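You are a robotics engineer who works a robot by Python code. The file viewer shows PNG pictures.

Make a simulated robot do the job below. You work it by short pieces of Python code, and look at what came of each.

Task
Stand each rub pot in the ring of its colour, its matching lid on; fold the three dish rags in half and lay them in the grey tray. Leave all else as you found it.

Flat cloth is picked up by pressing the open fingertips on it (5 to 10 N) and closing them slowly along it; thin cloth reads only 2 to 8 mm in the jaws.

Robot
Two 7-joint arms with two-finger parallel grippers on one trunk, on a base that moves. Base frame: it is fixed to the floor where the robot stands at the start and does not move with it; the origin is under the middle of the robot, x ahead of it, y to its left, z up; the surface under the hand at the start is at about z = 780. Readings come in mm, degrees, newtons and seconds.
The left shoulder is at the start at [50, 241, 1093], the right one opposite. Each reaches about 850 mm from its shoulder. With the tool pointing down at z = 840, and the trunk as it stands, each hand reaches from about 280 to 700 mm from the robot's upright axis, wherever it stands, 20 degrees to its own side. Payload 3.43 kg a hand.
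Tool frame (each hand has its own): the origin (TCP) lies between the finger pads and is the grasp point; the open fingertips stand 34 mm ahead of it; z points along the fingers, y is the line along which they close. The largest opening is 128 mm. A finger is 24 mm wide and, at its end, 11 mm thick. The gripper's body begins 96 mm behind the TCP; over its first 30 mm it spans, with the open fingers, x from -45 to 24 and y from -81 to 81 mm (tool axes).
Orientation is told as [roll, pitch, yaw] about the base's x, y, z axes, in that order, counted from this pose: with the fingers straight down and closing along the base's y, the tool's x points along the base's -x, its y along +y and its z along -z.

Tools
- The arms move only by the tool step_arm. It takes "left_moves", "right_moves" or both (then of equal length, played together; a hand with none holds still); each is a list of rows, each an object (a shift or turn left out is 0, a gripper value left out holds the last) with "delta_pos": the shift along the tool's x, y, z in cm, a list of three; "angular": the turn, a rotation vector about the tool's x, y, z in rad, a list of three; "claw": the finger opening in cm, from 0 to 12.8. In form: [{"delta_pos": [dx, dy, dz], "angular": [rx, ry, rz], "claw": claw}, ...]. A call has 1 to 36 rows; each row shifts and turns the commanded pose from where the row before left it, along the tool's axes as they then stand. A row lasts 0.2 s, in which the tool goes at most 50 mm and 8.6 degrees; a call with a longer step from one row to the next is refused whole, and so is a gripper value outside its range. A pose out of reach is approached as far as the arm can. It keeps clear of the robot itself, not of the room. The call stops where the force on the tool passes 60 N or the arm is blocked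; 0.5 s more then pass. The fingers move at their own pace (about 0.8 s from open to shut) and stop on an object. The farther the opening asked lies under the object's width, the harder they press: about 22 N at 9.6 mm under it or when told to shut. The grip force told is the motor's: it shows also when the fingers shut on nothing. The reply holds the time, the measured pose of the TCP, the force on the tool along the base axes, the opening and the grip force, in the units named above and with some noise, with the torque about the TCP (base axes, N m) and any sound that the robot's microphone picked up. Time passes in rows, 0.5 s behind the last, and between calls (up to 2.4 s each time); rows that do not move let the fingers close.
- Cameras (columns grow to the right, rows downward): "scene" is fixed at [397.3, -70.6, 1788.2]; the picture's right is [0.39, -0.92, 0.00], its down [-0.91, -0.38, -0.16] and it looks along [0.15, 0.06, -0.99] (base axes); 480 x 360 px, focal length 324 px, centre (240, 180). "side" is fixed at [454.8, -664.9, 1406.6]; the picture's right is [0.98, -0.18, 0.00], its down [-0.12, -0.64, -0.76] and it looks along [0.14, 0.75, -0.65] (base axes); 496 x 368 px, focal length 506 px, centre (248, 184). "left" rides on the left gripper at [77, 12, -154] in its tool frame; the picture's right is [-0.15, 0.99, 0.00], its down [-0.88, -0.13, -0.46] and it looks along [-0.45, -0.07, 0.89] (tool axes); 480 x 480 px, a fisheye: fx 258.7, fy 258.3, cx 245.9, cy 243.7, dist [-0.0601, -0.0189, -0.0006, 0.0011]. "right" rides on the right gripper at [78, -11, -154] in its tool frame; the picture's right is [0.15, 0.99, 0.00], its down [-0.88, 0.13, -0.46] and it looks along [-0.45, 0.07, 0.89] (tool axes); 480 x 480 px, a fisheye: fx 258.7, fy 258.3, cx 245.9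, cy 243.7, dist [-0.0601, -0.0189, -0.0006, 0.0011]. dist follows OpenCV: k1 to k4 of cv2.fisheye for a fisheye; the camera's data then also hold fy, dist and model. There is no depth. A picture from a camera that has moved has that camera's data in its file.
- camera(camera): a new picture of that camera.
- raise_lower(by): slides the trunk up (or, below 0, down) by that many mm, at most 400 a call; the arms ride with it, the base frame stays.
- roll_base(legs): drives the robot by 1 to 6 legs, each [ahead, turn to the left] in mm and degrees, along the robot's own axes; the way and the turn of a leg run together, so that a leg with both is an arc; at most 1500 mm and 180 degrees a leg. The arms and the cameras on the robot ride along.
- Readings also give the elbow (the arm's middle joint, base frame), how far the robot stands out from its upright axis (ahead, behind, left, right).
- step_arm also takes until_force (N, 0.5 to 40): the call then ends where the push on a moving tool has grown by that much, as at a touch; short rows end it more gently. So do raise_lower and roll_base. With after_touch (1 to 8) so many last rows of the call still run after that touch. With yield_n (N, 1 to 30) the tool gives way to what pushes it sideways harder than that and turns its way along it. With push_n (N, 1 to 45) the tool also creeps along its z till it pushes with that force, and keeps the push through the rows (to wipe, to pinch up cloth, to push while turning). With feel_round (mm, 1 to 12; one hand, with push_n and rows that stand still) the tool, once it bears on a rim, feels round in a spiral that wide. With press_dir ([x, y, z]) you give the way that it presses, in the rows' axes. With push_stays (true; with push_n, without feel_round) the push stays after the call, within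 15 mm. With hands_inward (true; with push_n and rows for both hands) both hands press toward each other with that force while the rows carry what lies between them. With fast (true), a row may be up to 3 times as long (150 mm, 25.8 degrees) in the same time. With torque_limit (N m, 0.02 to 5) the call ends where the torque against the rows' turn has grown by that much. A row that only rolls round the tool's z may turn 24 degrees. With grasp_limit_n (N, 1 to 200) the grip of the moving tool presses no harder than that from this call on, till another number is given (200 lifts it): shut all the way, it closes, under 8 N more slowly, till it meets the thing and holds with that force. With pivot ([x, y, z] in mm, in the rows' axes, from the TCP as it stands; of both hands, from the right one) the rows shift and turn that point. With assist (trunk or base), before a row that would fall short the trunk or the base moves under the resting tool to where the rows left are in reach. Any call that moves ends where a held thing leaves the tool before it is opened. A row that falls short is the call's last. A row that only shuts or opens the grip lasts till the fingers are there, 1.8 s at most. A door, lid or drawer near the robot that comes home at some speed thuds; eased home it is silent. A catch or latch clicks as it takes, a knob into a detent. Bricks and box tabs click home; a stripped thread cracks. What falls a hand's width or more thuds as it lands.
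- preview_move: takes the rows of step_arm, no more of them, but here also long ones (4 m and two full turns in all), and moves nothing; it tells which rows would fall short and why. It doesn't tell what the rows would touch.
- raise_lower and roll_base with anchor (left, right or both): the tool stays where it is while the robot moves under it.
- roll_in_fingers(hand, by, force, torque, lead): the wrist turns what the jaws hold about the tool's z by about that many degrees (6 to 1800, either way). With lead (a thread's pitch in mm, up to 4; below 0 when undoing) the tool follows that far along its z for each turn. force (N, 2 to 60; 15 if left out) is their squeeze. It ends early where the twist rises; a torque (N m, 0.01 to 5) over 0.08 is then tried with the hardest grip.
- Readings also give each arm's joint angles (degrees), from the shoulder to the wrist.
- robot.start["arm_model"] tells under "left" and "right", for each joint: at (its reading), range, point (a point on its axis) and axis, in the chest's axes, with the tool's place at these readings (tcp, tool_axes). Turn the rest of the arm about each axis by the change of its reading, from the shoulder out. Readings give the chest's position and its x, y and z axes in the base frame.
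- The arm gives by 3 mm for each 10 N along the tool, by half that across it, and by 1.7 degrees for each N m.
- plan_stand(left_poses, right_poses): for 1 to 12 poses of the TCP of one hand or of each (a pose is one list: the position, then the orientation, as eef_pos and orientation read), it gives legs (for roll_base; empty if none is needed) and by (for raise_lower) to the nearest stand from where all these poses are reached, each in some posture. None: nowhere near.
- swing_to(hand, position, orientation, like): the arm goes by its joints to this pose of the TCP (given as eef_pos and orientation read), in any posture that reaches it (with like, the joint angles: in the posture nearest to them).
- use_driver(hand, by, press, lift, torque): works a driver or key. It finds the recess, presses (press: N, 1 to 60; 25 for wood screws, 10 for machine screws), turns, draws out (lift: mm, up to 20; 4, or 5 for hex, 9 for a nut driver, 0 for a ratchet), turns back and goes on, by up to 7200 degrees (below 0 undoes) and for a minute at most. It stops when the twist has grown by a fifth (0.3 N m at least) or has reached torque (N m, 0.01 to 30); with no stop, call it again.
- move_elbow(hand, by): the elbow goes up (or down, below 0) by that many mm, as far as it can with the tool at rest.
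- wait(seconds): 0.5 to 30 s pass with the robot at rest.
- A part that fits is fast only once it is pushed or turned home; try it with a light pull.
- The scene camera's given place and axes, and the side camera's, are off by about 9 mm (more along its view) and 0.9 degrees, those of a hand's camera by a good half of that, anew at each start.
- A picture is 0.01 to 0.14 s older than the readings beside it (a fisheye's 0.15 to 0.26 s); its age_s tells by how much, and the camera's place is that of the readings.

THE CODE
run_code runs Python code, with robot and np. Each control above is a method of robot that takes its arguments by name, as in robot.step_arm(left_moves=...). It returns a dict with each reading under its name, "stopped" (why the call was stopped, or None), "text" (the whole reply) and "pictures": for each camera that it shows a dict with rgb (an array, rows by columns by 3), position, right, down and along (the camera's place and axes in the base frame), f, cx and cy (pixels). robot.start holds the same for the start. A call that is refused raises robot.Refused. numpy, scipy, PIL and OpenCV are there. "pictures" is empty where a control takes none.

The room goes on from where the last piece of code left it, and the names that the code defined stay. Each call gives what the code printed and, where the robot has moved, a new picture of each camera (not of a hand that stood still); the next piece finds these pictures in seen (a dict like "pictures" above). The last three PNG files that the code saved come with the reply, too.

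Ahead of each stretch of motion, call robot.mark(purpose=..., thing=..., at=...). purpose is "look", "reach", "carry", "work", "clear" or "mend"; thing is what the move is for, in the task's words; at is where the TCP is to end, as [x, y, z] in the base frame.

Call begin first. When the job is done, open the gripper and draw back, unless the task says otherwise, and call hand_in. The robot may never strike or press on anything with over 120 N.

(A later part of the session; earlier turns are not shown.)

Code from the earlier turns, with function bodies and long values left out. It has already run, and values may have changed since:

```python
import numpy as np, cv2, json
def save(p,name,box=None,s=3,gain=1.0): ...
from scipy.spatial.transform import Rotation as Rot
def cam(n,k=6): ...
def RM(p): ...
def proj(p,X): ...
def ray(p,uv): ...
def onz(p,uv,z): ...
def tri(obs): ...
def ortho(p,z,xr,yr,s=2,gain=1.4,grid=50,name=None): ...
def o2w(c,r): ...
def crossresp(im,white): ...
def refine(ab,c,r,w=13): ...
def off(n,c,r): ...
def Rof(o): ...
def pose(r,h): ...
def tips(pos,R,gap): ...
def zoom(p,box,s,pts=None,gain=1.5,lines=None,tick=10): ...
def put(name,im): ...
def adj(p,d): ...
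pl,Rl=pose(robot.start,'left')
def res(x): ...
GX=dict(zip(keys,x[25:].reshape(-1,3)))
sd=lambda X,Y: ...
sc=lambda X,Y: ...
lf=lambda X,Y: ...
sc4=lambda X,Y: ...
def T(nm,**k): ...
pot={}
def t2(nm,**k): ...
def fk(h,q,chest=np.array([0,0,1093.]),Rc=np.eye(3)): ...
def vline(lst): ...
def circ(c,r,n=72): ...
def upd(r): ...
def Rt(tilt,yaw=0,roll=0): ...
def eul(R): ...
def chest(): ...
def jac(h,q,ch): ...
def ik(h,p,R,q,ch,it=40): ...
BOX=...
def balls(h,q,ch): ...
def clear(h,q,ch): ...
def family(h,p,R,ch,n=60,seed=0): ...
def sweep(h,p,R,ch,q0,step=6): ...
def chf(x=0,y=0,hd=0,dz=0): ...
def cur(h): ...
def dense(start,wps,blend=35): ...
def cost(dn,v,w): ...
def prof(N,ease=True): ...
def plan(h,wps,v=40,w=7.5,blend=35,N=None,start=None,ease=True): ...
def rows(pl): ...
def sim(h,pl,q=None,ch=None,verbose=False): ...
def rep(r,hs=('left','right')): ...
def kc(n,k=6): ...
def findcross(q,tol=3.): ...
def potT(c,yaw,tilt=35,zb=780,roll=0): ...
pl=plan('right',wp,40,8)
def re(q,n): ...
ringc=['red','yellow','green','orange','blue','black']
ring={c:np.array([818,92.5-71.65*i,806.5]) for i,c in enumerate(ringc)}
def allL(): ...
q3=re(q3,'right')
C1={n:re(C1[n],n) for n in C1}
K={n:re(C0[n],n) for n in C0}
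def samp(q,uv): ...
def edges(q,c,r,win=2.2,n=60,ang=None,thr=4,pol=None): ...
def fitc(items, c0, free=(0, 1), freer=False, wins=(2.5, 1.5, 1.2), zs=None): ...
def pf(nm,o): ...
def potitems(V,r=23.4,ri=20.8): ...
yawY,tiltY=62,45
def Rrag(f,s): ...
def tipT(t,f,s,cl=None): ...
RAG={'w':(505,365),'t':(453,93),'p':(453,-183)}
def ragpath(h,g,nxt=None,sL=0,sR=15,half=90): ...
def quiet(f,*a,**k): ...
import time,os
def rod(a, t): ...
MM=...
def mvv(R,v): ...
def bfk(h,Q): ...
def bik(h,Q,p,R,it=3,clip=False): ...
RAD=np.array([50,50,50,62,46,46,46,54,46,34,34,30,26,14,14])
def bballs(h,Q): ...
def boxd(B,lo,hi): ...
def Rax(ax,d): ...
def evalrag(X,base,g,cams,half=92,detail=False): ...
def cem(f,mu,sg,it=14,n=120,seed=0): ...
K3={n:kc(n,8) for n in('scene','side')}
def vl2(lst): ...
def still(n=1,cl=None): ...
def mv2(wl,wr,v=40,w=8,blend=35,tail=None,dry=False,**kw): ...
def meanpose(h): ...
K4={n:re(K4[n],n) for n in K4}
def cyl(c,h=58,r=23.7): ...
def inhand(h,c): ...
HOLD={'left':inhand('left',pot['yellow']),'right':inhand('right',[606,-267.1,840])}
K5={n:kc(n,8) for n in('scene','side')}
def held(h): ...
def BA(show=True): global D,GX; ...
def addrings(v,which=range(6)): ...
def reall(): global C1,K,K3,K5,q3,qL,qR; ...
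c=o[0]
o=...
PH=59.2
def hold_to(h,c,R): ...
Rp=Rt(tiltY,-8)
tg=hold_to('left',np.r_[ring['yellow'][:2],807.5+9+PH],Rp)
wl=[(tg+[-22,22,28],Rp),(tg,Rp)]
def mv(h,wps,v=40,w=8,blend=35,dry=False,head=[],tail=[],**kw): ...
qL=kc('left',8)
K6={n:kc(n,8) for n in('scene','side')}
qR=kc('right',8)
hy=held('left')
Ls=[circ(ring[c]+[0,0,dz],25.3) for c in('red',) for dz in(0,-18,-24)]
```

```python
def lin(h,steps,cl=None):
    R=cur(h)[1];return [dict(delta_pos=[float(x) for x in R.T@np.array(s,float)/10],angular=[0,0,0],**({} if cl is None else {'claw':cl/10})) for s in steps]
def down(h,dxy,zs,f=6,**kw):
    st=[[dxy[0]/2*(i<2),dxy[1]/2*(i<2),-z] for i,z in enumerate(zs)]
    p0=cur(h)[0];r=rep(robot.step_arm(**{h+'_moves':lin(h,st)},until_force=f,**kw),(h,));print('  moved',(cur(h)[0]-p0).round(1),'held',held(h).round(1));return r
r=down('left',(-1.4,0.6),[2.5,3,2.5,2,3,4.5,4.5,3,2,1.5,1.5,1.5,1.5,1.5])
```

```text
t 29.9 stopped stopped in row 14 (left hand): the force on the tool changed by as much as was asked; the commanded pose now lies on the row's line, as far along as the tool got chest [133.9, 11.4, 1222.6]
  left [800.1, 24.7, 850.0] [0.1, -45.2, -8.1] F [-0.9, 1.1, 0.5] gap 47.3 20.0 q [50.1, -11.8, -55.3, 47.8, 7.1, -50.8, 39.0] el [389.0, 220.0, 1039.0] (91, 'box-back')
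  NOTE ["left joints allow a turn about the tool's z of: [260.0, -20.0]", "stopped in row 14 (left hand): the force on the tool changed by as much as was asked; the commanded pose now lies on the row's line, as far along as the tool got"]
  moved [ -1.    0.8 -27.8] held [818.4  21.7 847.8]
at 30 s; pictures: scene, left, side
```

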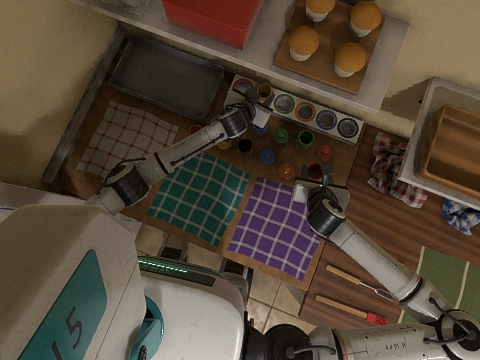

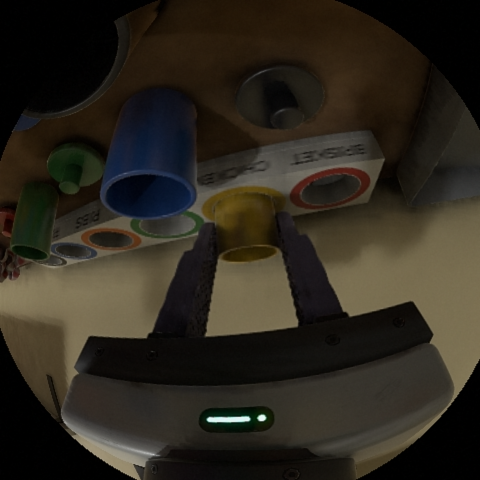

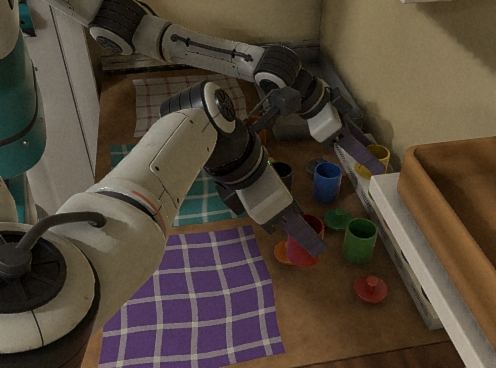

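```python
def evalrag(X,base,g,cams,half=92,detail=False,upto=6,frm=0):
    n=len(X);c=np.c_[base[:,:2],np.full(n,1223.)];Rc=Rax(2,base[:,2]);xc,yc=RAG[g];pen=np.zeros(n);BB={};info={}
    for hi_,h in enumerate(('left','right')):
        d=half*(1-2*hi_);yT=332+d;s0,ds,sw=X[:,4+3*hi_],X[:,5+3*hi_],X[:,6+3*hi_]
        ym={'w':332,'t':130,'p':60}[g]+d
        tp=np.array([(xc,yc+d,780),(xc+60,yc+d,925),(715,ym,952),(770,yT,950),(820,yT,915),(720,yT,795),(700,yT,870)],float);fs=np.c_[np.zeros(n),X[:,:2],X[:,2],X[:,2:4],X[:,3]];ss=np.array([0,.1,.5,1,1,1,1])
        Rb=Rt(0,cams[hi_]);tg=[]
        for u in np.r_[np.arange(frm,upto,1/4),upto]:
            i=min(int(u),5);f=u-i;R=Rax(1,-(fs[:,i]*(1-f)+fs[:,i+1]*f))@Rax(0,s0+ds*(ss[i]*(1-f)+ss[i+1]*f))@Rb
            p=tp[i]*(1-f)+tp[i+1]*f-34*R[:,:,2];tg.append((mvv(Rc.transpose(0,2,1),p-c),Rc.transpose(0,2,1)@R))
        qa_=np.array([15,5,-5,100,0,-105,0.]) if h=='left' else np.array([15,5,-5,100,-180,105,-180.])
        qb_=np.array([100,35,-100,100,100,-80,30.]) if h=='left' else np.array([100,35,-100,100,-80,80,-130.])
        Q=qa_+(qb_-qa_)*sw[:,None];Q[:,6]+=(cams[hi_]-base[:,2])*(1 if h=='left' else -1)
        Q=bik(h,Q,*tg[0],it=12)
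        for j in(4,6):Q[:,j]=(Q[:,j]+180)%360-180
        lo,hi=MM[h]['lo']+[8,14,8,0,8,11,8],MM[h]['hi']-[8,8,8,5,8,11,8]
        BB[h]=[];mn=dict(room=np.full(n,999.),body=np.full(n,999.),jm=np.full(n,999.),ext=np.full(n,999.),err=np.zeros(n));q0=Q.copy()
        for p,R in tg:
            Q=bik(h,Q,p,R,2);B,T_,_=bballs(h,Q);Bw=(Rc[:,None]@B[...,None])[...,0]+c[:,None];BB[h].append(B)
            for b,(l_,h_) in BOX.items():
                if b!='table' and (h=='left' or b.startswith('shelf')): mn['room']=np.minimum(mn['room'],boxd(Bw,l_,h_).min(1))
            mn['body']=np.minimum(mn['body'],boxd(B,[-140,-150,-300],[135,150,60])[:,2:].min(1))
            mn['jm']=np.minimum(mn['jm'],np.minimum(Q-lo,hi-Q).min(1));mn['ext']=np.minimum(mn['ext'],Q[:,3]);mn['err']=np.maximum(mn['err'],np.linalg.norm(T_-p,axis=1))
        pen+=np.maximum(32-mn['room'],0)**2/60+np.maximum(25-mn['body'],0)**2/100+np.maximum(-mn['jm'],0)**2/9+np.maximum(28-mn['ext'],0)**2/50+np.minimum(mn['err'],50)/2+(s0/18)**2*.5+(ds/16)**2*.5
        info[h]={k:round(float(v[0])) for k,v in mn.items()};info[h+'q']=q0[0].round()
    dd=np.min([(np.linalg.norm(a[:,:,None]-b[:,None],axis=-1)-RAD[:,None]-RAD[None]).min((1,2)) for a,b in zip(BB['left'],BB['right'])],0)
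    pen+=np.maximum(25-dd,0)**2/100+np.maximum(X[:,3]-22,0)**2/60+np.maximum(X[:,2]-45,0)**2/100;info['arms']=round(dd[0])
    return (pen,info) if detail else pen
def opt(base,g,cams,sw=(.1,.7),**k):
    v,x_=cem(lambda X:evalrag(X,np.tile(base,(len(X),1)).astype(float),g,cams,**k),[25,38,45,20,{'w':12,'t':-5,'p':-15}[g],5,sw[0],18,5,sw[1]],[6,6,4,4,8,8,.2,8,8,.2],it=11,n=80)
    print(base,cams,g,round(v,1),x_.round(1),evalrag(x_[None],np.array([base],float),g,cams,detail=True,**k)[1]);return x_
t0=time.time()
for base in((134,12,10),(134,-45,14)):
    for cams in((90,-90),):
        for g in 'wtp':
            for sw in((.1,.7),(1.3,.7)): opt(base,g,cams,sw)
print(time.time()-t0)
```

```text
(134, 12, 10) (90, -90) w 2.5 [28.8 38.3 44.5 21.4 22.7 -0.2 -0.2 26.9  2.3  0.7] {'left': {'room': 58, 'body': 23, 'jm': -2, 'ext': 68, 'err': 0}, 'leftq': array([  14.,   -0.,    6.,  100.,  -24., -106.,   66.]), 'right': {'room': 60, 'body': 87, 'jm': 8, 'ext': 54, 'err': 0}, 'rightq': array([  55.,   -1.,  -84.,   76., -124.,   61.,   -4.]), 'arms': 24}
(134, 12, 10) (90, -90) w 147.7 [22.4 43.9 40.5 21.8  0.4 -0.5  0.8 16.9  0.9  0.8] {'left': {'room': -62, 'body': 210, 'jm': 28, 'ext': 63, 'err': 0}, 'leftq': array([ 68.,  63., -92.,  93.,  78., -69., 113.]), 'right': {'room': 39, 'body': 84, 'jm': 0, 'ext': 45, 'err': 0}, 'rightq': array([  62.,   -9.,  -90.,   67., -116.,   66.,   -2.]), 'arms': 29}
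(134, 12, 10) (90, -90) t 19.8 [ 30.5  40.8  38.7  15.9 -22.5  26.2   0.1   8.1  11.8   1. ] {'left': {'room': 23, 'body': 29, 'jm': -12, 'ext': 58, 'err': 0}, 'leftq': array([   3.,    1.,   -5.,  113.,   26., -116.,   97.]), 'right': {'room': 32, 'body': 41, 'jm': -2, 'ext': 38, 'err': 0}, 'rightq': array([  78.,   31., -114.,  120., -118.,   62.,   17.]), 'arms': 31}
(134, 12, 10) (90, -90) t 20.5 [ 8.4 31.5 37.2 19.  -2.2 25.4  1.2 21.5 10.2  0.5] {'left': {'room': 17, 'body': 125, 'jm': -11, 'ext': 62, 'err': 0}, 'leftq': array([ 104.,   17., -142.,  115.,   81.,  -39.,  175.]), 'right': {'room': 33, 'body': 73, 'jm': 4, 'ext': 51, 'err': 0}, 'rightq': array([  20.,   39.,  -54.,  124., -134.,   80.,  -17.]), 'arms': 35}
(134, 12, 10) (90, -90) p 90.9 [ 31.   27.2  37.1  14.6 -34.1  31.4   0.2  23.5   5.2   1.1] {'left': {'room': 18, 'body': -62, 'jm': -8, 'ext': 52, 'err': 0}, 'leftq': array([  1., -17., -33.,  98.,  18., -94., 116.]), 'right': {'room': 30, 'body': 111, 'jm': -1, 'ext': 44, 'err': 0}, 'rightq': array([  92.,   96., -134.,  119.,  -87.,   42.,  -67.]), 'arms': 83}
(134, 12, 10) (90, -90) p 17.5 [23.7 45.5 36.  18.2 -8.4 49.2  0.6 18.4 27.7  0.8] {'left': {'room': 15, 'body': 32, 'jm': -7, 'ext': 46, 'err': 0}, 'leftq': array([ 40.,  -9., -75.,  86.,  40., -95., 162.]), 'right': {'room': 50, 'body': 116, 'jm': 0, 'ext': 48, 'err': 0}, 'rightq': array([ 52.,  93., -95., 123., -96.,  42., -55.]), 'arms': 15}
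(134, -45, 14) (90, -90) w 1.3 [33.  41.8 42.9 20.  14.2  0.3 -0.3 24.8  2.2  0.8] {'left': {'room': 49, 'body': 34, 'jm': 0, 'ext': 55, 'err': 0}, 'leftq': array([  24.,   -0.,   17.,   89.,  -20., -104.,   54.]), 'right': {'room': 53, 'body': 82, 'jm': 0, 'ext': 39, 'err': 0}, 'rightq': array([  61.,   -9.,  -90.,   64., -117.,   57.,   -1.]), 'arms': 25}
(134, -45, 14) (90, -90) w 148.3 [20.1 47.1 41.5 21.7  0.3 -0.3  0.9 24.6  1.3  0.8] {'left': {'room': -62, 'body': 197, 'jm': 38, 'ext': 48, 'err': 0}, 'leftq': array([  75.,   58., -101.,   81.,   85.,  -66.,  101.]), 'right': {'room': 46, 'body': 82, 'jm': 0, 'ext': 40, 'err': 0}, 'rightq': array([  61.,   -9.,  -90.,   63., -117.,   57.,   -1.]), 'arms': 59}
(134, -45, 14) (90, -90) t 8.3 [ 29.7  36.1  38.   18.3 -23.7  29.6   0.3  17.6  10.9   0.7] {'left': {'room': 22, 'body': 103, 'jm': -5, 'ext': 48, 'err': 0}, 'leftq': array([   9.,   17.,  -11.,  107.,   45., -109.,  102.]), 'right': {'room': 32, 'body': 46, 'jm': -1, 'ext': 38, 'err': 0}, 'rightq': array([  44.,   36.,  -80.,  120., -132.,   75.,    5.]), 'arms': 56}
(134, -45, 14) (90, -90) t 6.4 [ 9.4 32.9 42.1 25.   7.1 18.3  1.2 22.3 12.3  0.7] {'left': {'room': 27, 'body': 141, 'jm': -6, 'ext': 56, 'err': 0}, 'leftq': array([ 101.,   17., -139.,  112.,   81.,  -51.,  170.]), 'right': {'room': 37, 'body': 87, 'jm': 7, 'ext': 47, 'err': 0}, 'rightq': array([  42.,   40.,  -80.,  122., -133.,   68.,    3.]), 'arms': 31}
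(134, -45, 14) (90, -90) p 27.7 [ 23.8  26.1  37.6  18.5 -27.9  18.4   0.4  31.7  11.1   0.8] {'left': {'room': 0, 'body': 3, 'jm': 3, 'ext': 25, 'err': 0}, 'leftq': array([ 14.,  -2., -46., 100.,  32., -94., 130.]), 'right': {'room': 28, 'body': 94, 'jm': 1, 'ext': 44, 'err': 4}, 'rightq': array([ 46.,  95., -98., 121., -74.,  27., -76.]), 'arms': 159}
(134, -45, 14) (90, -90) p 27.2 [  9.6  25.6  36.4  23.8 -11.2  25.3   1.3  24.   12.9   0.8] {'left': {'room': 20, 'body': 85, 'jm': -14, 'ext': 49, 'err': 0}, 'leftq': array([ 103.,  -20., -137.,   94.,  106.,  -28.,  177.]), 'right': {'room': 26, 'body': 92, 'jm': 4, 'ext': 42, 'err': 0}, 'rightq': array([ 42.,  93., -90., 126., -97.,  33., -50.]), 'arms': 63}
23.619208097457886
at 30 s; pictures: none, as the robot has not moved
```

```python
CAM={'left':90,'right':-90}
def Rrag(h,f,s): return Rot.from_euler('y',-f,degrees=True).as_matrix()@Rot.from_euler('x',s,degrees=True).as_matrix()@Rt(0,CAM[h])
def tipT(h,t,f,s,cl=None):
    R=Rrag(h,f,s);return (np.array(t,float)-34*R[:,2],R,cl)
ch=chest();p0,R0_=cur('left')
wl=[(p0+[-6,1,30],R0_),(p0+[-45,20,75],R0_)]
q1=mv('left',wl,v=25,dry=True)
pk,Rk,_=tipT('left',(520,450,850),22,22)
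F=sweep('left',pk,Rk,ch,[14,0,6,100,-24,-85,66],2)
for o in F[:30:3]:print(*o)
qk=min(F,key=lambda o:abs(o[0][1]-300)+(o[0][2]>1050)*999)[1]
for t in np.linspace(0,1,9):
    q=q1+(qk-q1)*t;P_,R=fk('left',q,*ch);print(round(t,2),(P_[7]+34*R[:,2]).round(),P_[3].round(),clear('left',q,ch))
W=[tipT('left',(505,457,780),0,22)];sim('left',plan('left',W,start=(pk,Rk),v=20),qk,ch,True);
```

```text
sim left 6 rows; clear (90, 'wrist-shelf') err 0.0 jmargin 12 end q [ 47.  -2. -54.  77.   9. -70.  39.] elbow [ 378.  270. 1021.]
[193. 256. 916.] [  5.8  -2.5   9.7 122.1 -17.  -98.8  67.2] (81, 'fore-frame') 16
[187. 273. 916.] [  5.2   0.9   7.7 122.1 -14.6 -99.7  70.7] (73, 'upper-handle') 15
[182. 291. 916.] [   4.8    4.4    5.6  122.1  -12.1 -100.6   74.2] (60, 'upper-handle') 14
[179. 303. 917.] [   4.6    6.7    4.3  122.1  -10.4 -101.    76.6] (50, 'upper-handle') 14
[176. 314. 919.] [   4.5    9.     2.9  122.1   -8.7 -101.4   79. ] (41, 'upper-handle') 14
[204. 228. 920.] [  6.9  -8.3  13.3 122.1 -20.9 -96.8  61.4] (83, 'box-wallL') 15
[172. 331. 922.] [   4.4   12.5    0.9  122.1   -6.1 -101.9   82.6] (27, 'upper-handle') 13
[171. 337. 924.] [   4.4   13.7    0.2  122.1   -5.2 -102.    83.8] (22, 'upper-handle') 13
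[216. 200. 926.] [  8.5 -14.   17.1 122.1 -24.7 -94.4  55.8] (83, 'box-wallL') 9
[219. 195. 928.] [  8.9 -15.1  17.9 122.1 -25.4 -93.9  54.7] (83, 'box-wallL') 8
0.0 [779.  41. 901.] [ 378.  270. 1021.] (90, 'wrist-shelf')
0.12 [767.  71. 901.] [ 359.  273. 1001.] (92, 'wrist-shelf')
0.25 [754. 112. 899.] [338. 277. 983.] (95, 'elbow-frame')
0.38 [736. 161. 893.] [315. 281. 966.] (88, 'elbow-frame')
0.5 [712. 216. 884.] [291. 284. 952.] (82, 'upper-handle')
0.62 [679. 276. 873.] [265. 288. 939.] (74, 'upper-handle')
0.75 [636. 337. 862.] [238. 291. 929.] (63, 'upper-handle')
0.88 [583. 395. 854.] [210. 294. 922.] (57, 'upper-handle')
1.0 [520. 450. 850.] [180. 297. 917.] (55, 'upper-handle')
[508. 438. 873.] [184. 298. 918.] [   6.    6.    4.  120.  -12. -102.   75.] (53, 'upper-handle') 0.0
[507. 439. 859.] [193. 302. 919.] [   7.    6.    3.  116.  -13. -104.   75.] (50, 'upper-handle') 0.0
[506. 441. 841.] [205. 306. 922.] [  10.    7.    2.  111.  -14. -106.   74.] (47, 'upper-handle') 0.0
[506. 443. 825.] [216. 309. 925.] [  12.    7.    1.  105.  -15. -108.   73.] (46, 'upper-handle') 0.0
[505. 444. 815.] [223. 311. 928.] [  13.    7.    0.  101.  -15. -108.   73.] (45, 'upper-handle') 0.0
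[505. 444. 812.] [226. 311. 928.] [  14.    7.   -0.  100.  -15. -109.   73.] (45, 'upper-handle') 0.0
sim left 6 rows; clear (45, 'upper-handle') err 0.0 jmargin 6 end q [  14.    7.   -0.  100.  -15. -109.   73.] elbow [226. 311. 928.]
at 30 s; pictures: none, as the robot has not moved
```

```python
qk=min(F,key=lambda o:abs(o[0][1]-285)+(o[0][2]>1050)*999)[1]
robot.mark(purpose='clear',thing='yellow rub pot',at=list(wl[-1][0]))
r=mv('left',wl,v=28,head=still(1,64))
def swing(h,p,R,q):
    r=rep(robot.swing_to(hand=h,position=[float(v) for v in p],orientation=[float(v) for v in eul(R)],like=[float(v) for v in q]),(h,));print('  like',np.round(q));return r
if r['stopped'] is None and r['left_finger_gap']>58:
    robot.mark(purpose='clear',thing='yellow rub pot',at=list(pk))
    r=swing('left',pk,Rk,qk)
```

```text
t 31.9 stopped None chest [134.0, 11.4, 1222.6]
  left [754.5, 45.1, 924.2] [0.1, -45.2, -8.1] F [-1.3, -0.3, -1.0] gap 64.3 0.1 q [46.6, -2.6, -53.2, 76.7, 8.7, -70.5, 38.2] el [376.0, 268.0, 1019.0] (91, 'wrist-shelf')
  NOTE ["left joints allow a turn about the tool's z of: [280.0, -80.0]"]
  aim [755.1  44.7 925. ] err [-0.6  0.4 -0.8]
t 34.3 stopped None chest [134.1, 11.4, 1222.4]
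  left [508.0, 437.5, 878.9] [-23.7, -20.5, 98.7] F [-0.4, 0.4, -1.2] gap 64.3 0.1 q [5.0, 1.7, 7.2, 122.2, -14.1, -99.7, 71.5] el [185.0, 277.0, 915.0] (70, 'upper-handle')
  like [   5.    3.    6.  122.  -13. -100.   73.]
at 34 s; pictures: scene, left, side
```

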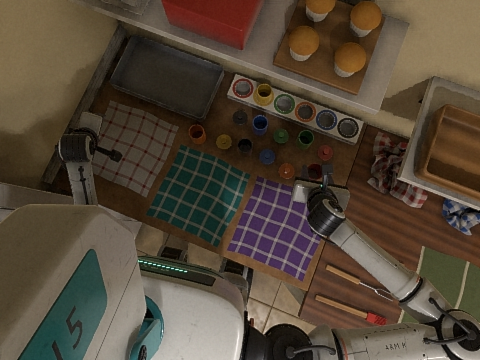

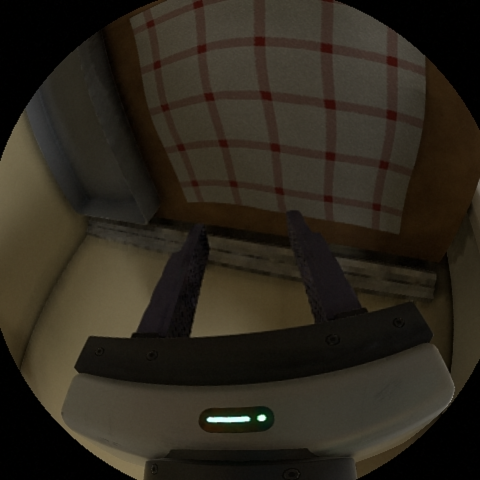

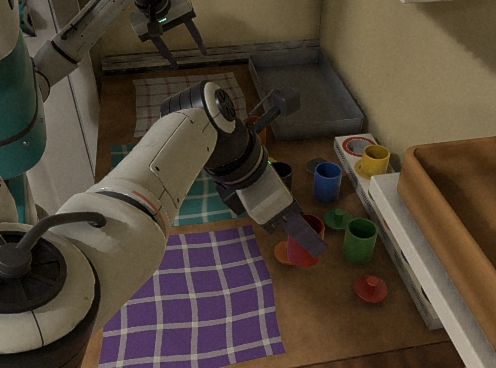

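```python
def totool(q,p,R,uv,x=12):
    o=R.T@(q['position']-p);d=ray(q,uv)@R;t=(x-o[0])/d[:,0];return (o+d*t[:,None]).round(1)
put('a.png',zoom(K['left'],(315,195,445,320),8,gain=2.2))
print(totool(K['left'],pl,Rl,[(325,206),(335,205.5),(339,208.5),(346,217),(355,226),(365,226.5),(390,256),(419,291),(345,233),(401,303)]))
qR=kc('right',8);hr=held('right');print('model',hr)
o=fitc([(qR,0,20.6,(0,110),(1,.2,.2))],hr,wins=(2.5,1.5,1.2));pf('inner far',o)
o=fitc([(qR,0,20.6,None,(1,.2,.2))],hr,freer=True,wins=(2.5,1.5,1.2));c=pf('inner',o)
o2=fitc([(qR,0,24,None,(-1,3,1))],hr,freer=True,wins=(2.5,1.5,1.2));pf('outer',o2)
put('b.png',np.hstack([zoom(qR,(195,190,280,275),9,gain=2.6,lines=[circ(c,20.6+o[1]),circ(c,24)]),zoom(qR,(195,190,280,275),9,gain=2.6)]))
```

```text
Traceback (most recent call last):
  File "code44", line 5, in <module>
    print(totool(K['left'],pl,Rl,[(325,206),(335,205.5),(339,208.5),(346,217),(355,226),(365,226.5),(390,256),(419,291),(345,233),(401,303)]))
          ~~~~~~^^^^^^^^^^^^^^^^^^^^^^^^^^^^^^^^^^^^^^^^^^^^^^^^^^^^^^^^^^^^^^^^^^^^^^^^^^^^^^^^^^^^^^^^^^^^^^^^^^^^^^^^^^^^^^^^^^^^^^^^^^^^^
  File "code44", line 3, in totool
    o=R.T@(q['position']-p);d=ray(q,uv)@R;t=(x-o[0])/d[:,0];return (o+d*t[:,None]).round(1)
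           ~~~~~~~~~~~~~^~
ValueError: setting an array element with a sequence. The requested array has an inhomogeneous shape after 1 dimensions. The detected shape was (2,) + inhomogeneous part.
at 34 s; pictures: a.png
```

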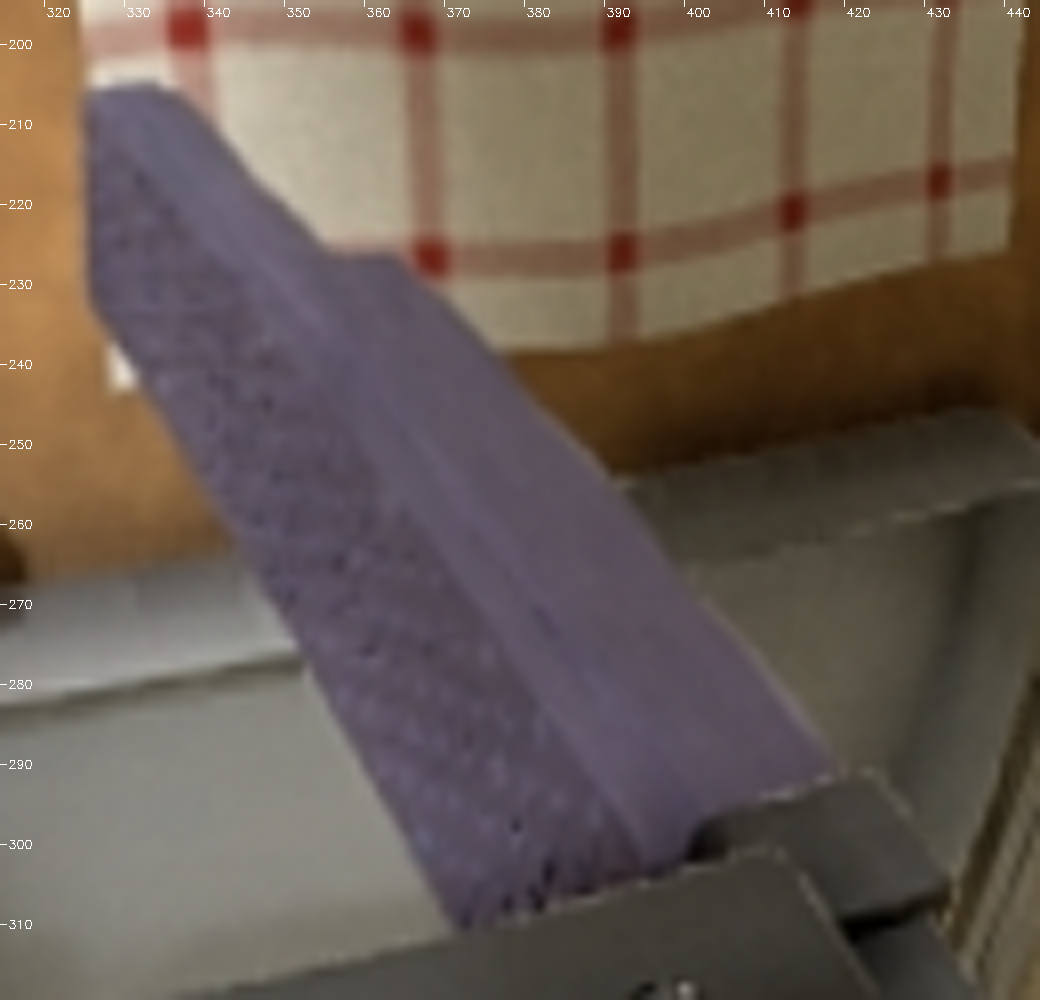

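```python
print(totool(K['left'],*pose(robot.start,'left'),[(325,206),(335,205.5),(339,208.5),(346,217),(355,226),(365,226.5),(390,254),(419,291)]))
qR=kc('right',8);hr=held('right');print('model',hr)
o=fitc([(qR,0,20.6,(0,110),(1,.2,.2))],hr,wins=(2.5,1.5,1.2));pf('inner far',o)
o=fitc([(qR,0,20.6,None,(1,.2,.2))],hr,freer=True,wins=(2.5,1.5,1.2));c=pf('inner',o)
o2=fitc([(qR,0,24,None,(-1,3,1))],hr,freer=True,wins=(2.5,1.5,1.2));pf('outer',o2)
put('b.png',np.hstack([zoom(qR,(195,190,280,275),9,gain=2.6,lines=[circ(c,20.6+o[1]),circ(c,24)]),zoom(qR,(195,190,280,275),9,gain=2.6)]))
```

```text
[[ 12.   65.2  32.4]
 [ 12.   73.3  30.9]
 [ 12.   74.3  23.6]
 [ 12.   73.6   6.1]
 [ 12.   74.3 -10. ]
 [ 12.   80.7 -12.7]
 [ 12.   80.8 -49.5]
 [ 12.   80.4 -83.5]]
model [ 620.90373397 -202.78569767  916.38037956]
inner far [ 622.  -203.7  916.4] dr 0 n 25 med 0.1
inner [ 621.6 -203.8  916.4] dr 0.32 n 43 med 0.14
outer [ 620.  -203.4  916.4] dr -1.56 n 53 med 0.2
at 34 s; pictures: b.png
```

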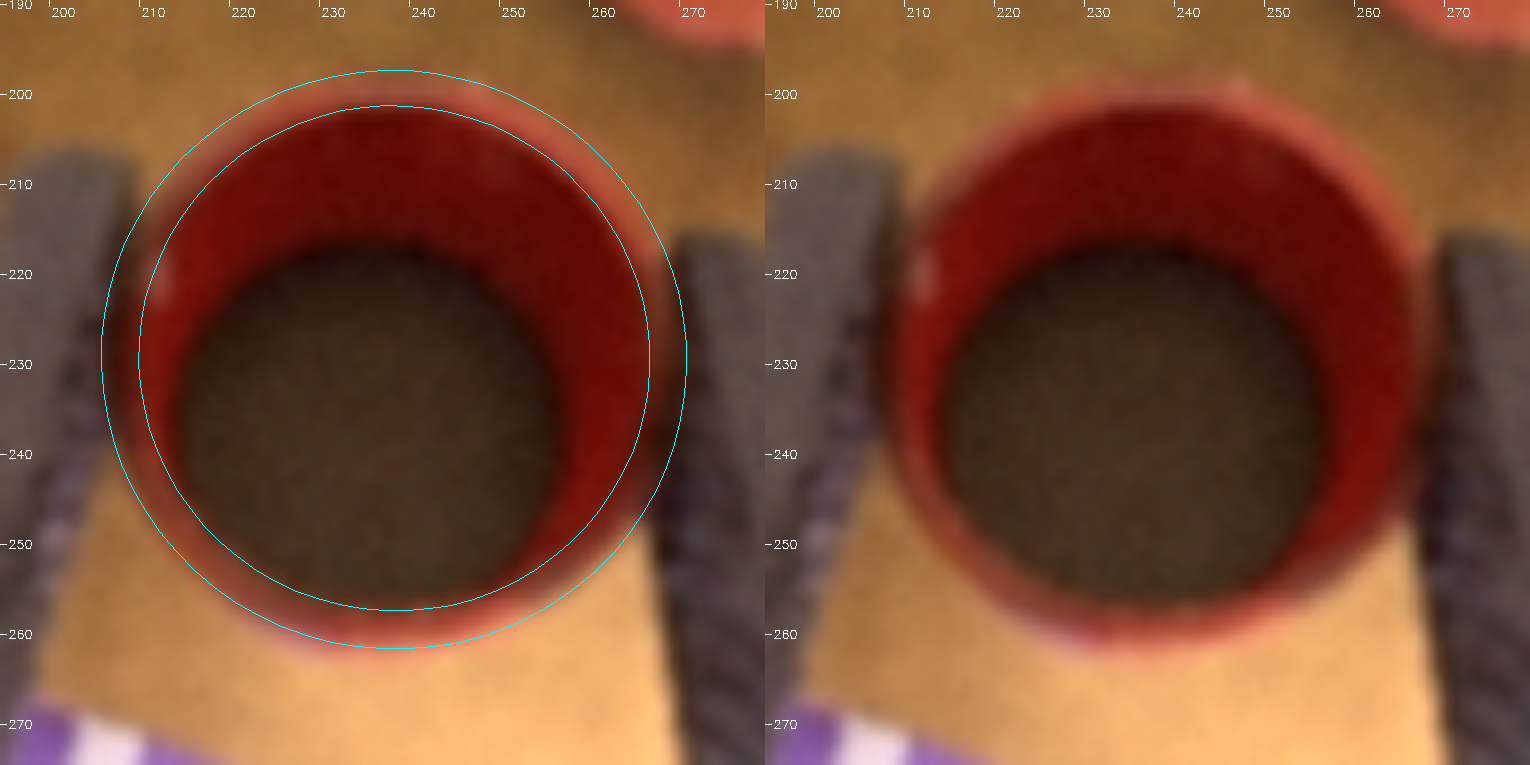

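```python
HOLD['right']=inhand('right',[621.3,-203.6,916.0])
FLOOR=788.4
def ringcheck(q,which):
    es=[]
    for c in which:
        o=fitc([(q,0,33.6,None,(1,1,1))],ring[c],freer=True);print('   ring',c,(o[0]-ring[c])[:2].round(1),round(o[1],1),o[2],round(o[3],2))
def hoverview(c,which,gain=1.8):
    global qR,qS
    qR=kc('right',8);qS=kc('side',8);hr=held('right');print('held model',hr.round(1),'ring',ring[c].round(1));ringcheck(qR,which)
    Ls=cyl(hr,PH,24)+[circ(ring[k],33.6) for k in ringc]+[circ(ring[c],25.3)]
    put('a.png',zoom(qR,(120,150,360,300),6,gain=gain,lines=Ls))
    u=proj(qS,ring[c]+[0,0,30])[0].astype(int);put('b.png',zoom(qS,(u[0]-35,u[1]-35,min(u[0]+35,496),u[1]+35),10,lines=Ls))
Rp=Rt(33,15,180);tg=hold_to('right',np.r_[ring['red'][:2],807.5+9+PH],Rp)
wr=[(tg+[-55,-25,46],Rt(33,15,180)),(tg+[-3,0,24],Rp,None,20),(tg,Rp)]
mv('right',wr,dry=True)
robot.mark(purpose='carry',thing='red rub pot',at=list(tg-[0,0,28]))
r=mv('right',wr,v=36,tail=still(2))
hoverview('red',['green','orange','red','yellow'])
```

```text
sim right 12 rows; clear (37, 'wrist-shelf') err 0.0 jmargin 12 end q [  70.    8.  -83.   57. -135.   61.   53.] elbow [ 517. -187. 1120.]
t 37.8 stopped None chest [134.0, 11.5, 1222.5]
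  right [808.3, 92.3, 881.3] [-0.1, 33.2, -165.2] F [-0.2, -1.3, 0.1] gap 47.3 20.4 q [70.0, 7.6, -82.2, 57.4, -135.4, 61.2, 52.9] el [516.1, -188.0, 1119.0] (53, 'cam-back')
  NOTE ["right joints allow a turn about the tool's z of: [140.0, -240.0]"]
  aim [808.9  91.9 881. ] err [-0.6  0.4  0.3]
held model [819.3  94.4 876.1] ring [819.9  94.  807.5]
   ring green [-0.1 -0.7] 0.5 58 0.09
   ring orange [-0.3 -0.9] 0.4 52 0.09
   ring red [-0.3 -0.7] 0.4 30 0.1
   ring yellow [0.8 0.2] -0.3 29 0.26
at 38 s; pictures: scene, right, side, a.png, b.png
```

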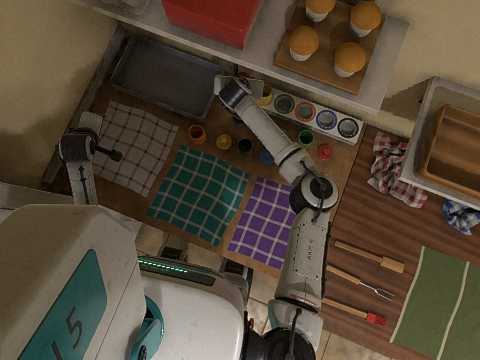

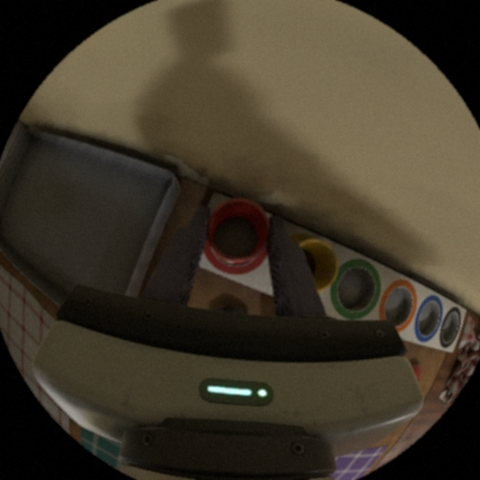

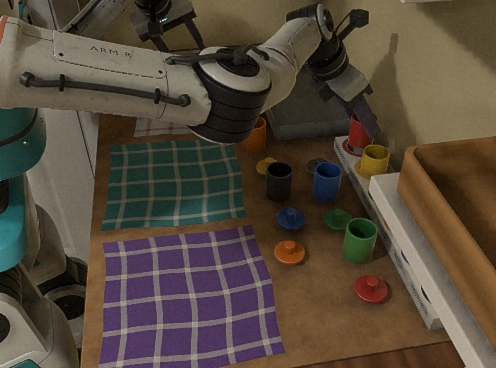

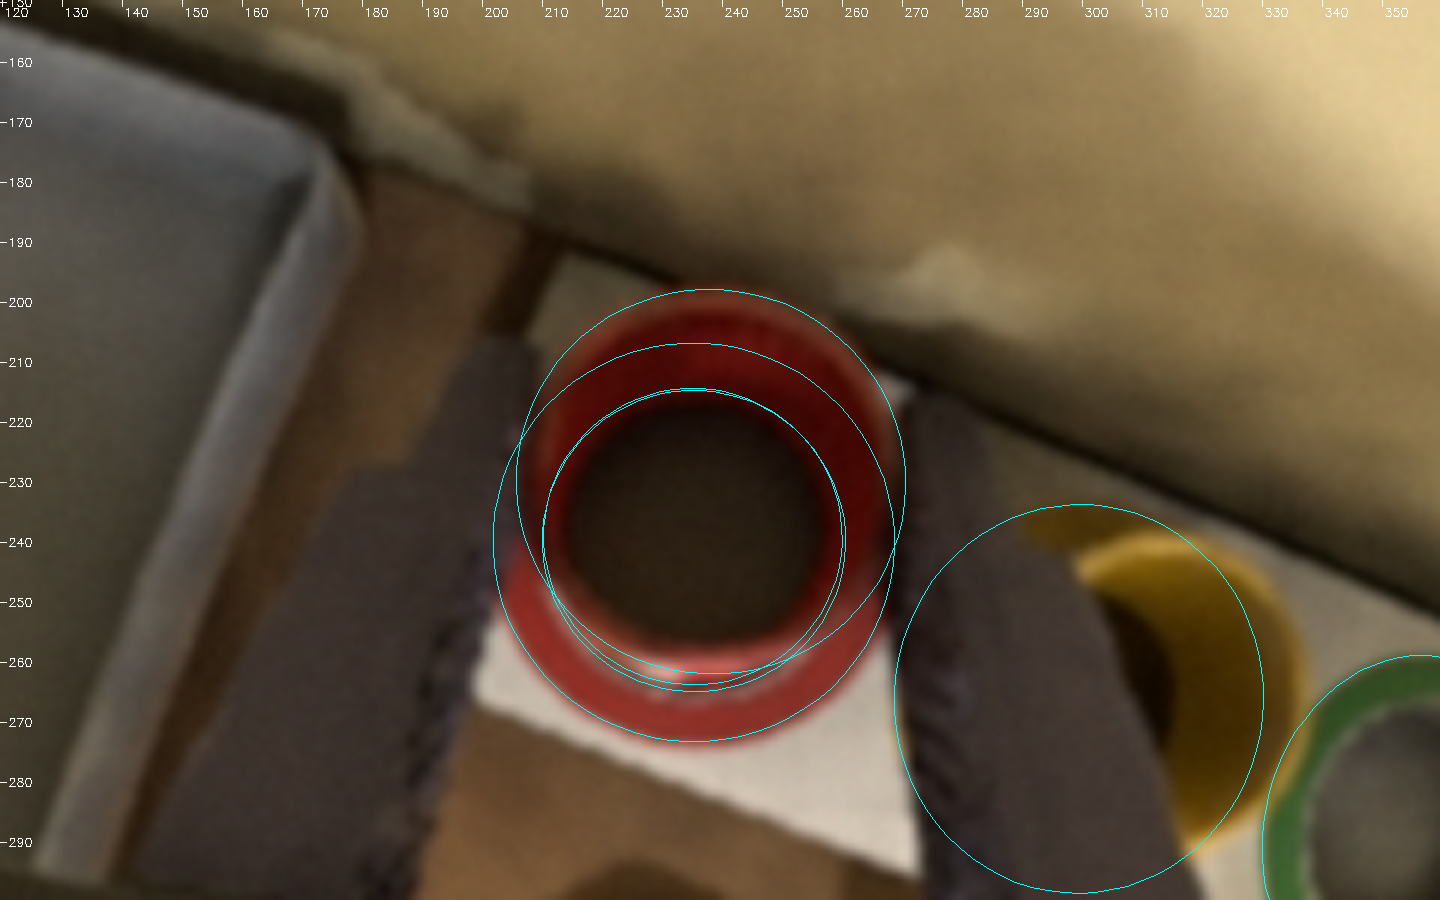

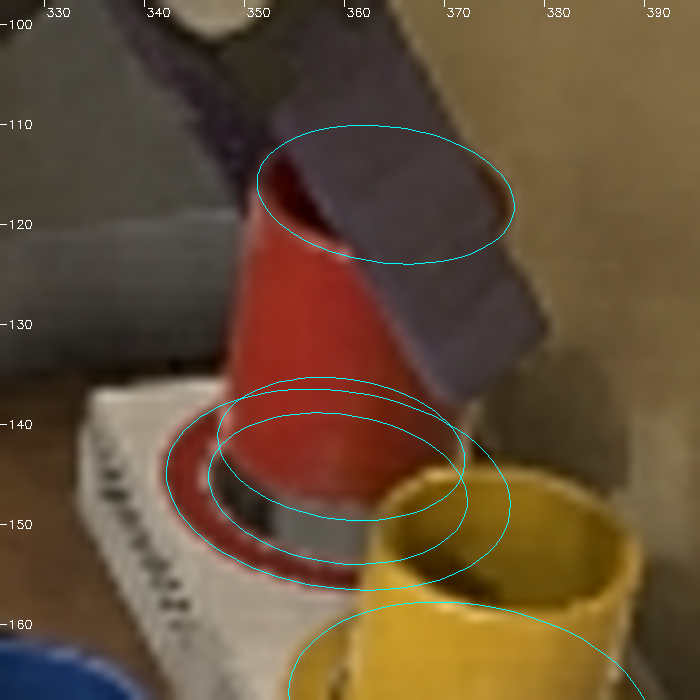

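```python
ZS=[3,3,2.5,2.5,4,5,4,2,1.5,1.5,1.5,1.5,1.5]
r=down('right',(0,-1.0),ZS)
```

```text
t 41.0 stopped stopped in row 13 (right hand): the force on the tool changed by as much as was asked; the commanded pose now lies on the row's line, as far along as the tool got chest [133.8, 11.5, 1222.5]
  right [807.8, 91.7, 852.8] [-0.1, 33.2, -165.2] F [-0.5, -1.2, 1.1] gap 47.3 20.5 q [67.7, 6.3, -83.1, 54.0, -136.8, 57.8, 52.9] el [511.0, -182.0, 1107.0] (54, 'cam-back')
  NOTE ["right joints allow a turn about the tool's z of: [130.0, -240.0]", "stopped in row 13 (right hand): the force on the tool changed by as much as was asked; the commanded pose now lies on the row's line, as far along as the tool got"]
  moved [ -0.5  -0.6 -28.5] held [818.8  93.8 847.6]
at 41 s; pictures: scene, right, side
```

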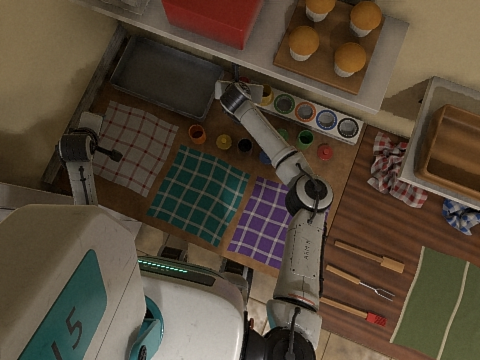

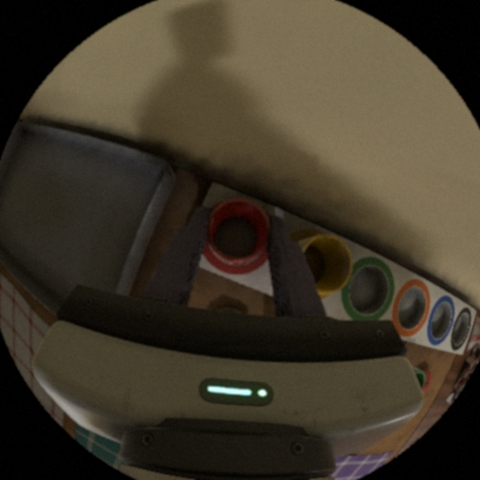

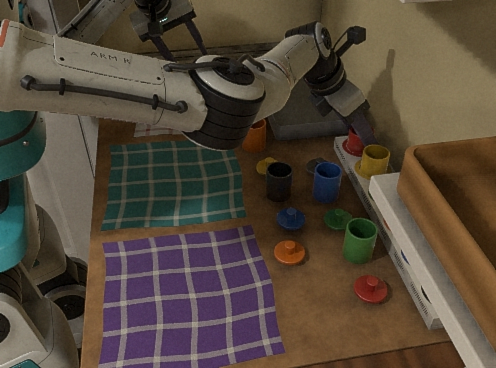

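```python
POL={'red':(1,.2,.2),'orange':(1,.5,.2),'green':(.3,1,.3),'blue':(.2,.5,1),'black':(1,1,1),'yellow':(1,1,.3)}
def fetchpot(c,yaw,tilt=33,dry=False):
    p0,Rc=cur('right');p,R=potT(pot[c],yaw,tilt,zb=780.3,roll=180);f=np.array([np.cos(np.radians(yaw)),np.sin(np.radians(yaw)),0])
    fc=Rc[:,2].copy();fc[2]=0;fc/=np.linalg.norm(fc)
    up=p0-8*fc+[0,0,46];pre=p-8*f;pre[2]=max(up[2],p[2]+50)
    w=[(up,Rc,None,22),(pre,R,70,30),(p,R)]
    if dry: return mv('right',w,dry=True)
    robot.mark(purpose='clear',thing='rub pot just set in its ring',at=list(up))
    rep(robot.step_arm(right_moves=still(1,58)),('right',)) if 0 else None
    robot.mark(purpose='reach',thing=c+' rub pot',at=list(p))
    r=mv('right',w,v=34,head=still(1,58),tail=still(1)+still(2,38));return r
def seatpot(c,gain=2.2):
    global qR
    qR=kc('right',8);p,R=cur('right');c0=pot[c].copy();y=R[:,1];c0=c0-y*((c0-p)@y)
    o=fitc([(qR,0,20.8,None,POL[c])],c0,freer=True,wins=(2.5,1.5,1.2));cc=pf(c+' inner',o);print('   prior',pot[c],c0.round(1))
    HOLD['right']=inhand('right',cc);print('   in hand',HOLD['right'][0].round(1))
    put('a.png',np.hstack([zoom(qR,(195,188,280,273),8,gain=gain,lines=[circ(cc,20.8+o[1]),circ(cc,24)]),zoom(qR,(195,188,280,273),8,gain=gain)]))
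print('red was',HOLD['right'][0].round(1))
fetchpot('orange',33,dry=True)
r=fetchpot('orange',33);seatpot('orange')
```

```text
red was [ 6.5  0.8 10.5]
sim right 10 rows; clear (56, 'cam-back') err 0.0 jmargin 17 end q [  62.   10.  -91.   92. -147.   70.   67.] elbow [ 500. -205. 1080.]
t 45.0 stopped None chest [133.9, 11.5, 1222.8]
  right [611.6, 162.0, 845.3] [0.1, 32.7, -146.7] F [-1.2, -0.4, 0.9] gap 46.2 17.5 q [62.3, 10.5, -90.9, 91.5, -147.2, 69.7, 65.9] el [500.0, -206.0, 1079.0] (114, 'elbow-shelfR')
  NOTE ["right joints allow a turn about the tool's z of: [130.0, -290.0]"]
  aim [611.4 163.1 845.4] err [ 0.2 -1.1 -0.1]
orange inner [621.7 167.  839.6] dr 0.31 n 39 med 0.13
   prior [620.2 168.8 839.6] [620.7 168.  839.6]
   in hand [ 6.4  1.4 10.9]
at 45 s; pictures: scene, right, side, a.png
```

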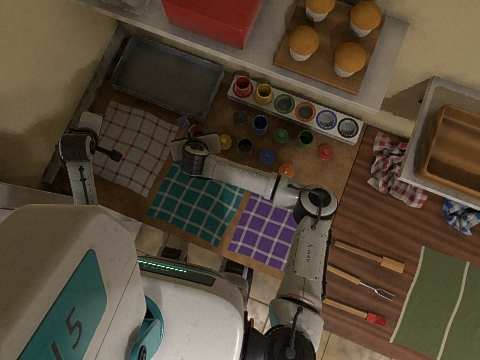

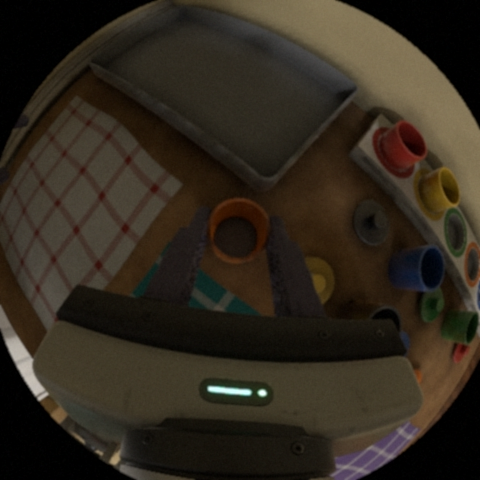

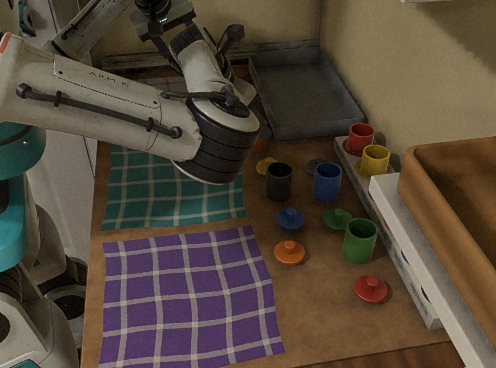

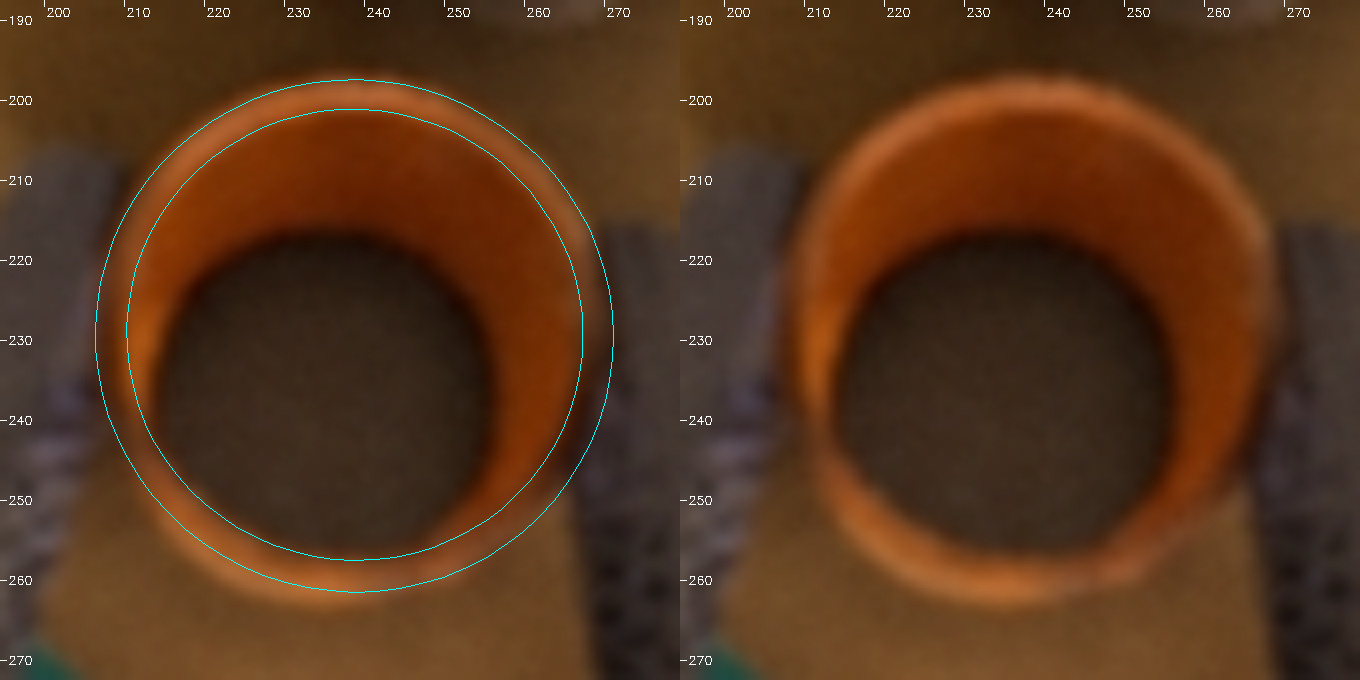

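```python
def carrypot(c,yaw,tilt=None,dry=False,zb=859,via=None):
    p0,Rc=cur('right');tilt=tilt or np.degrees(np.arccos(-Rc[2,2]))
    # turn about the vertical only, so that the pot stays upright
    y0=np.degrees(np.arctan2(Rc[1,2],Rc[0,2]));Rp=Rot.from_euler('z',yaw-y0,degrees=True).as_matrix()@Rc
    tg=hold_to('right',np.r_[ring[c][:2],807.5+9+PH],Rp);zt=tg[2]+zb-816.5
    w=[(np.r_[p0[:2],zt],Rc,None,35)]+([(np.r_[via,zt],Rp,None,30)] if via is not None else[])+[(np.r_[tg[:2],zt],Rp,None,22),(tg,Rp)]
    if dry:return mv('right',w,dry=True)
    robot.mark(purpose='carry',thing=c+' rub pot',at=list(tg-[0,0,28]))
    return mv('right',w,v=36,tail=still(2))
HOLD['right']=(np.array([6.3,1.05,10.8]),HOLD['right'][1])
carrypot('orange',0,dry=True)
r=carrypot('orange',0);hoverview('orange',['green','orange','blue','black'])
```

```text
sim right 14 rows; clear (26, 'wrist-shelf') err 0.0 jmargin 18 end q [  66.   38.  -80.   82. -136.   65.   61.] elbow [ 488. -348. 1123.]
t 48.5 stopped None chest [134.0, 11.5, 1222.9]
  right [809.4, -121.9, 880.8] [0.0, 32.8, -179.8] F [-1.5, -0.8, -1.1] gap 46.2 17.2 q [66.0, 37.8, -79.3, 81.6, -136.6, 64.7, 61.1] el [488.0, -348.0, 1122.0] (49, 'cam-back')
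  NOTE ["right joints allow a turn about the tool's z of: [140.0, -260.0]"]
  aim [ 809.  -121.3  881.4] err [ 0.4 -0.6 -0.6]
held model [ 820.5 -122.9  875.1] ring [ 820.2 -122.3  807.5]
   ring green [-0.5 -0.2] 0.6 42 0.09
   ring orange [-1.2 -0.3] -0.0 30 0.1
   ring blue [-0.4 -0.3] 0.6 37 0.03
   ring black [-0.4 -0.3] 0.3 63 0.09
at 49 s; pictures: scene, right, side, a.png, b.png
```

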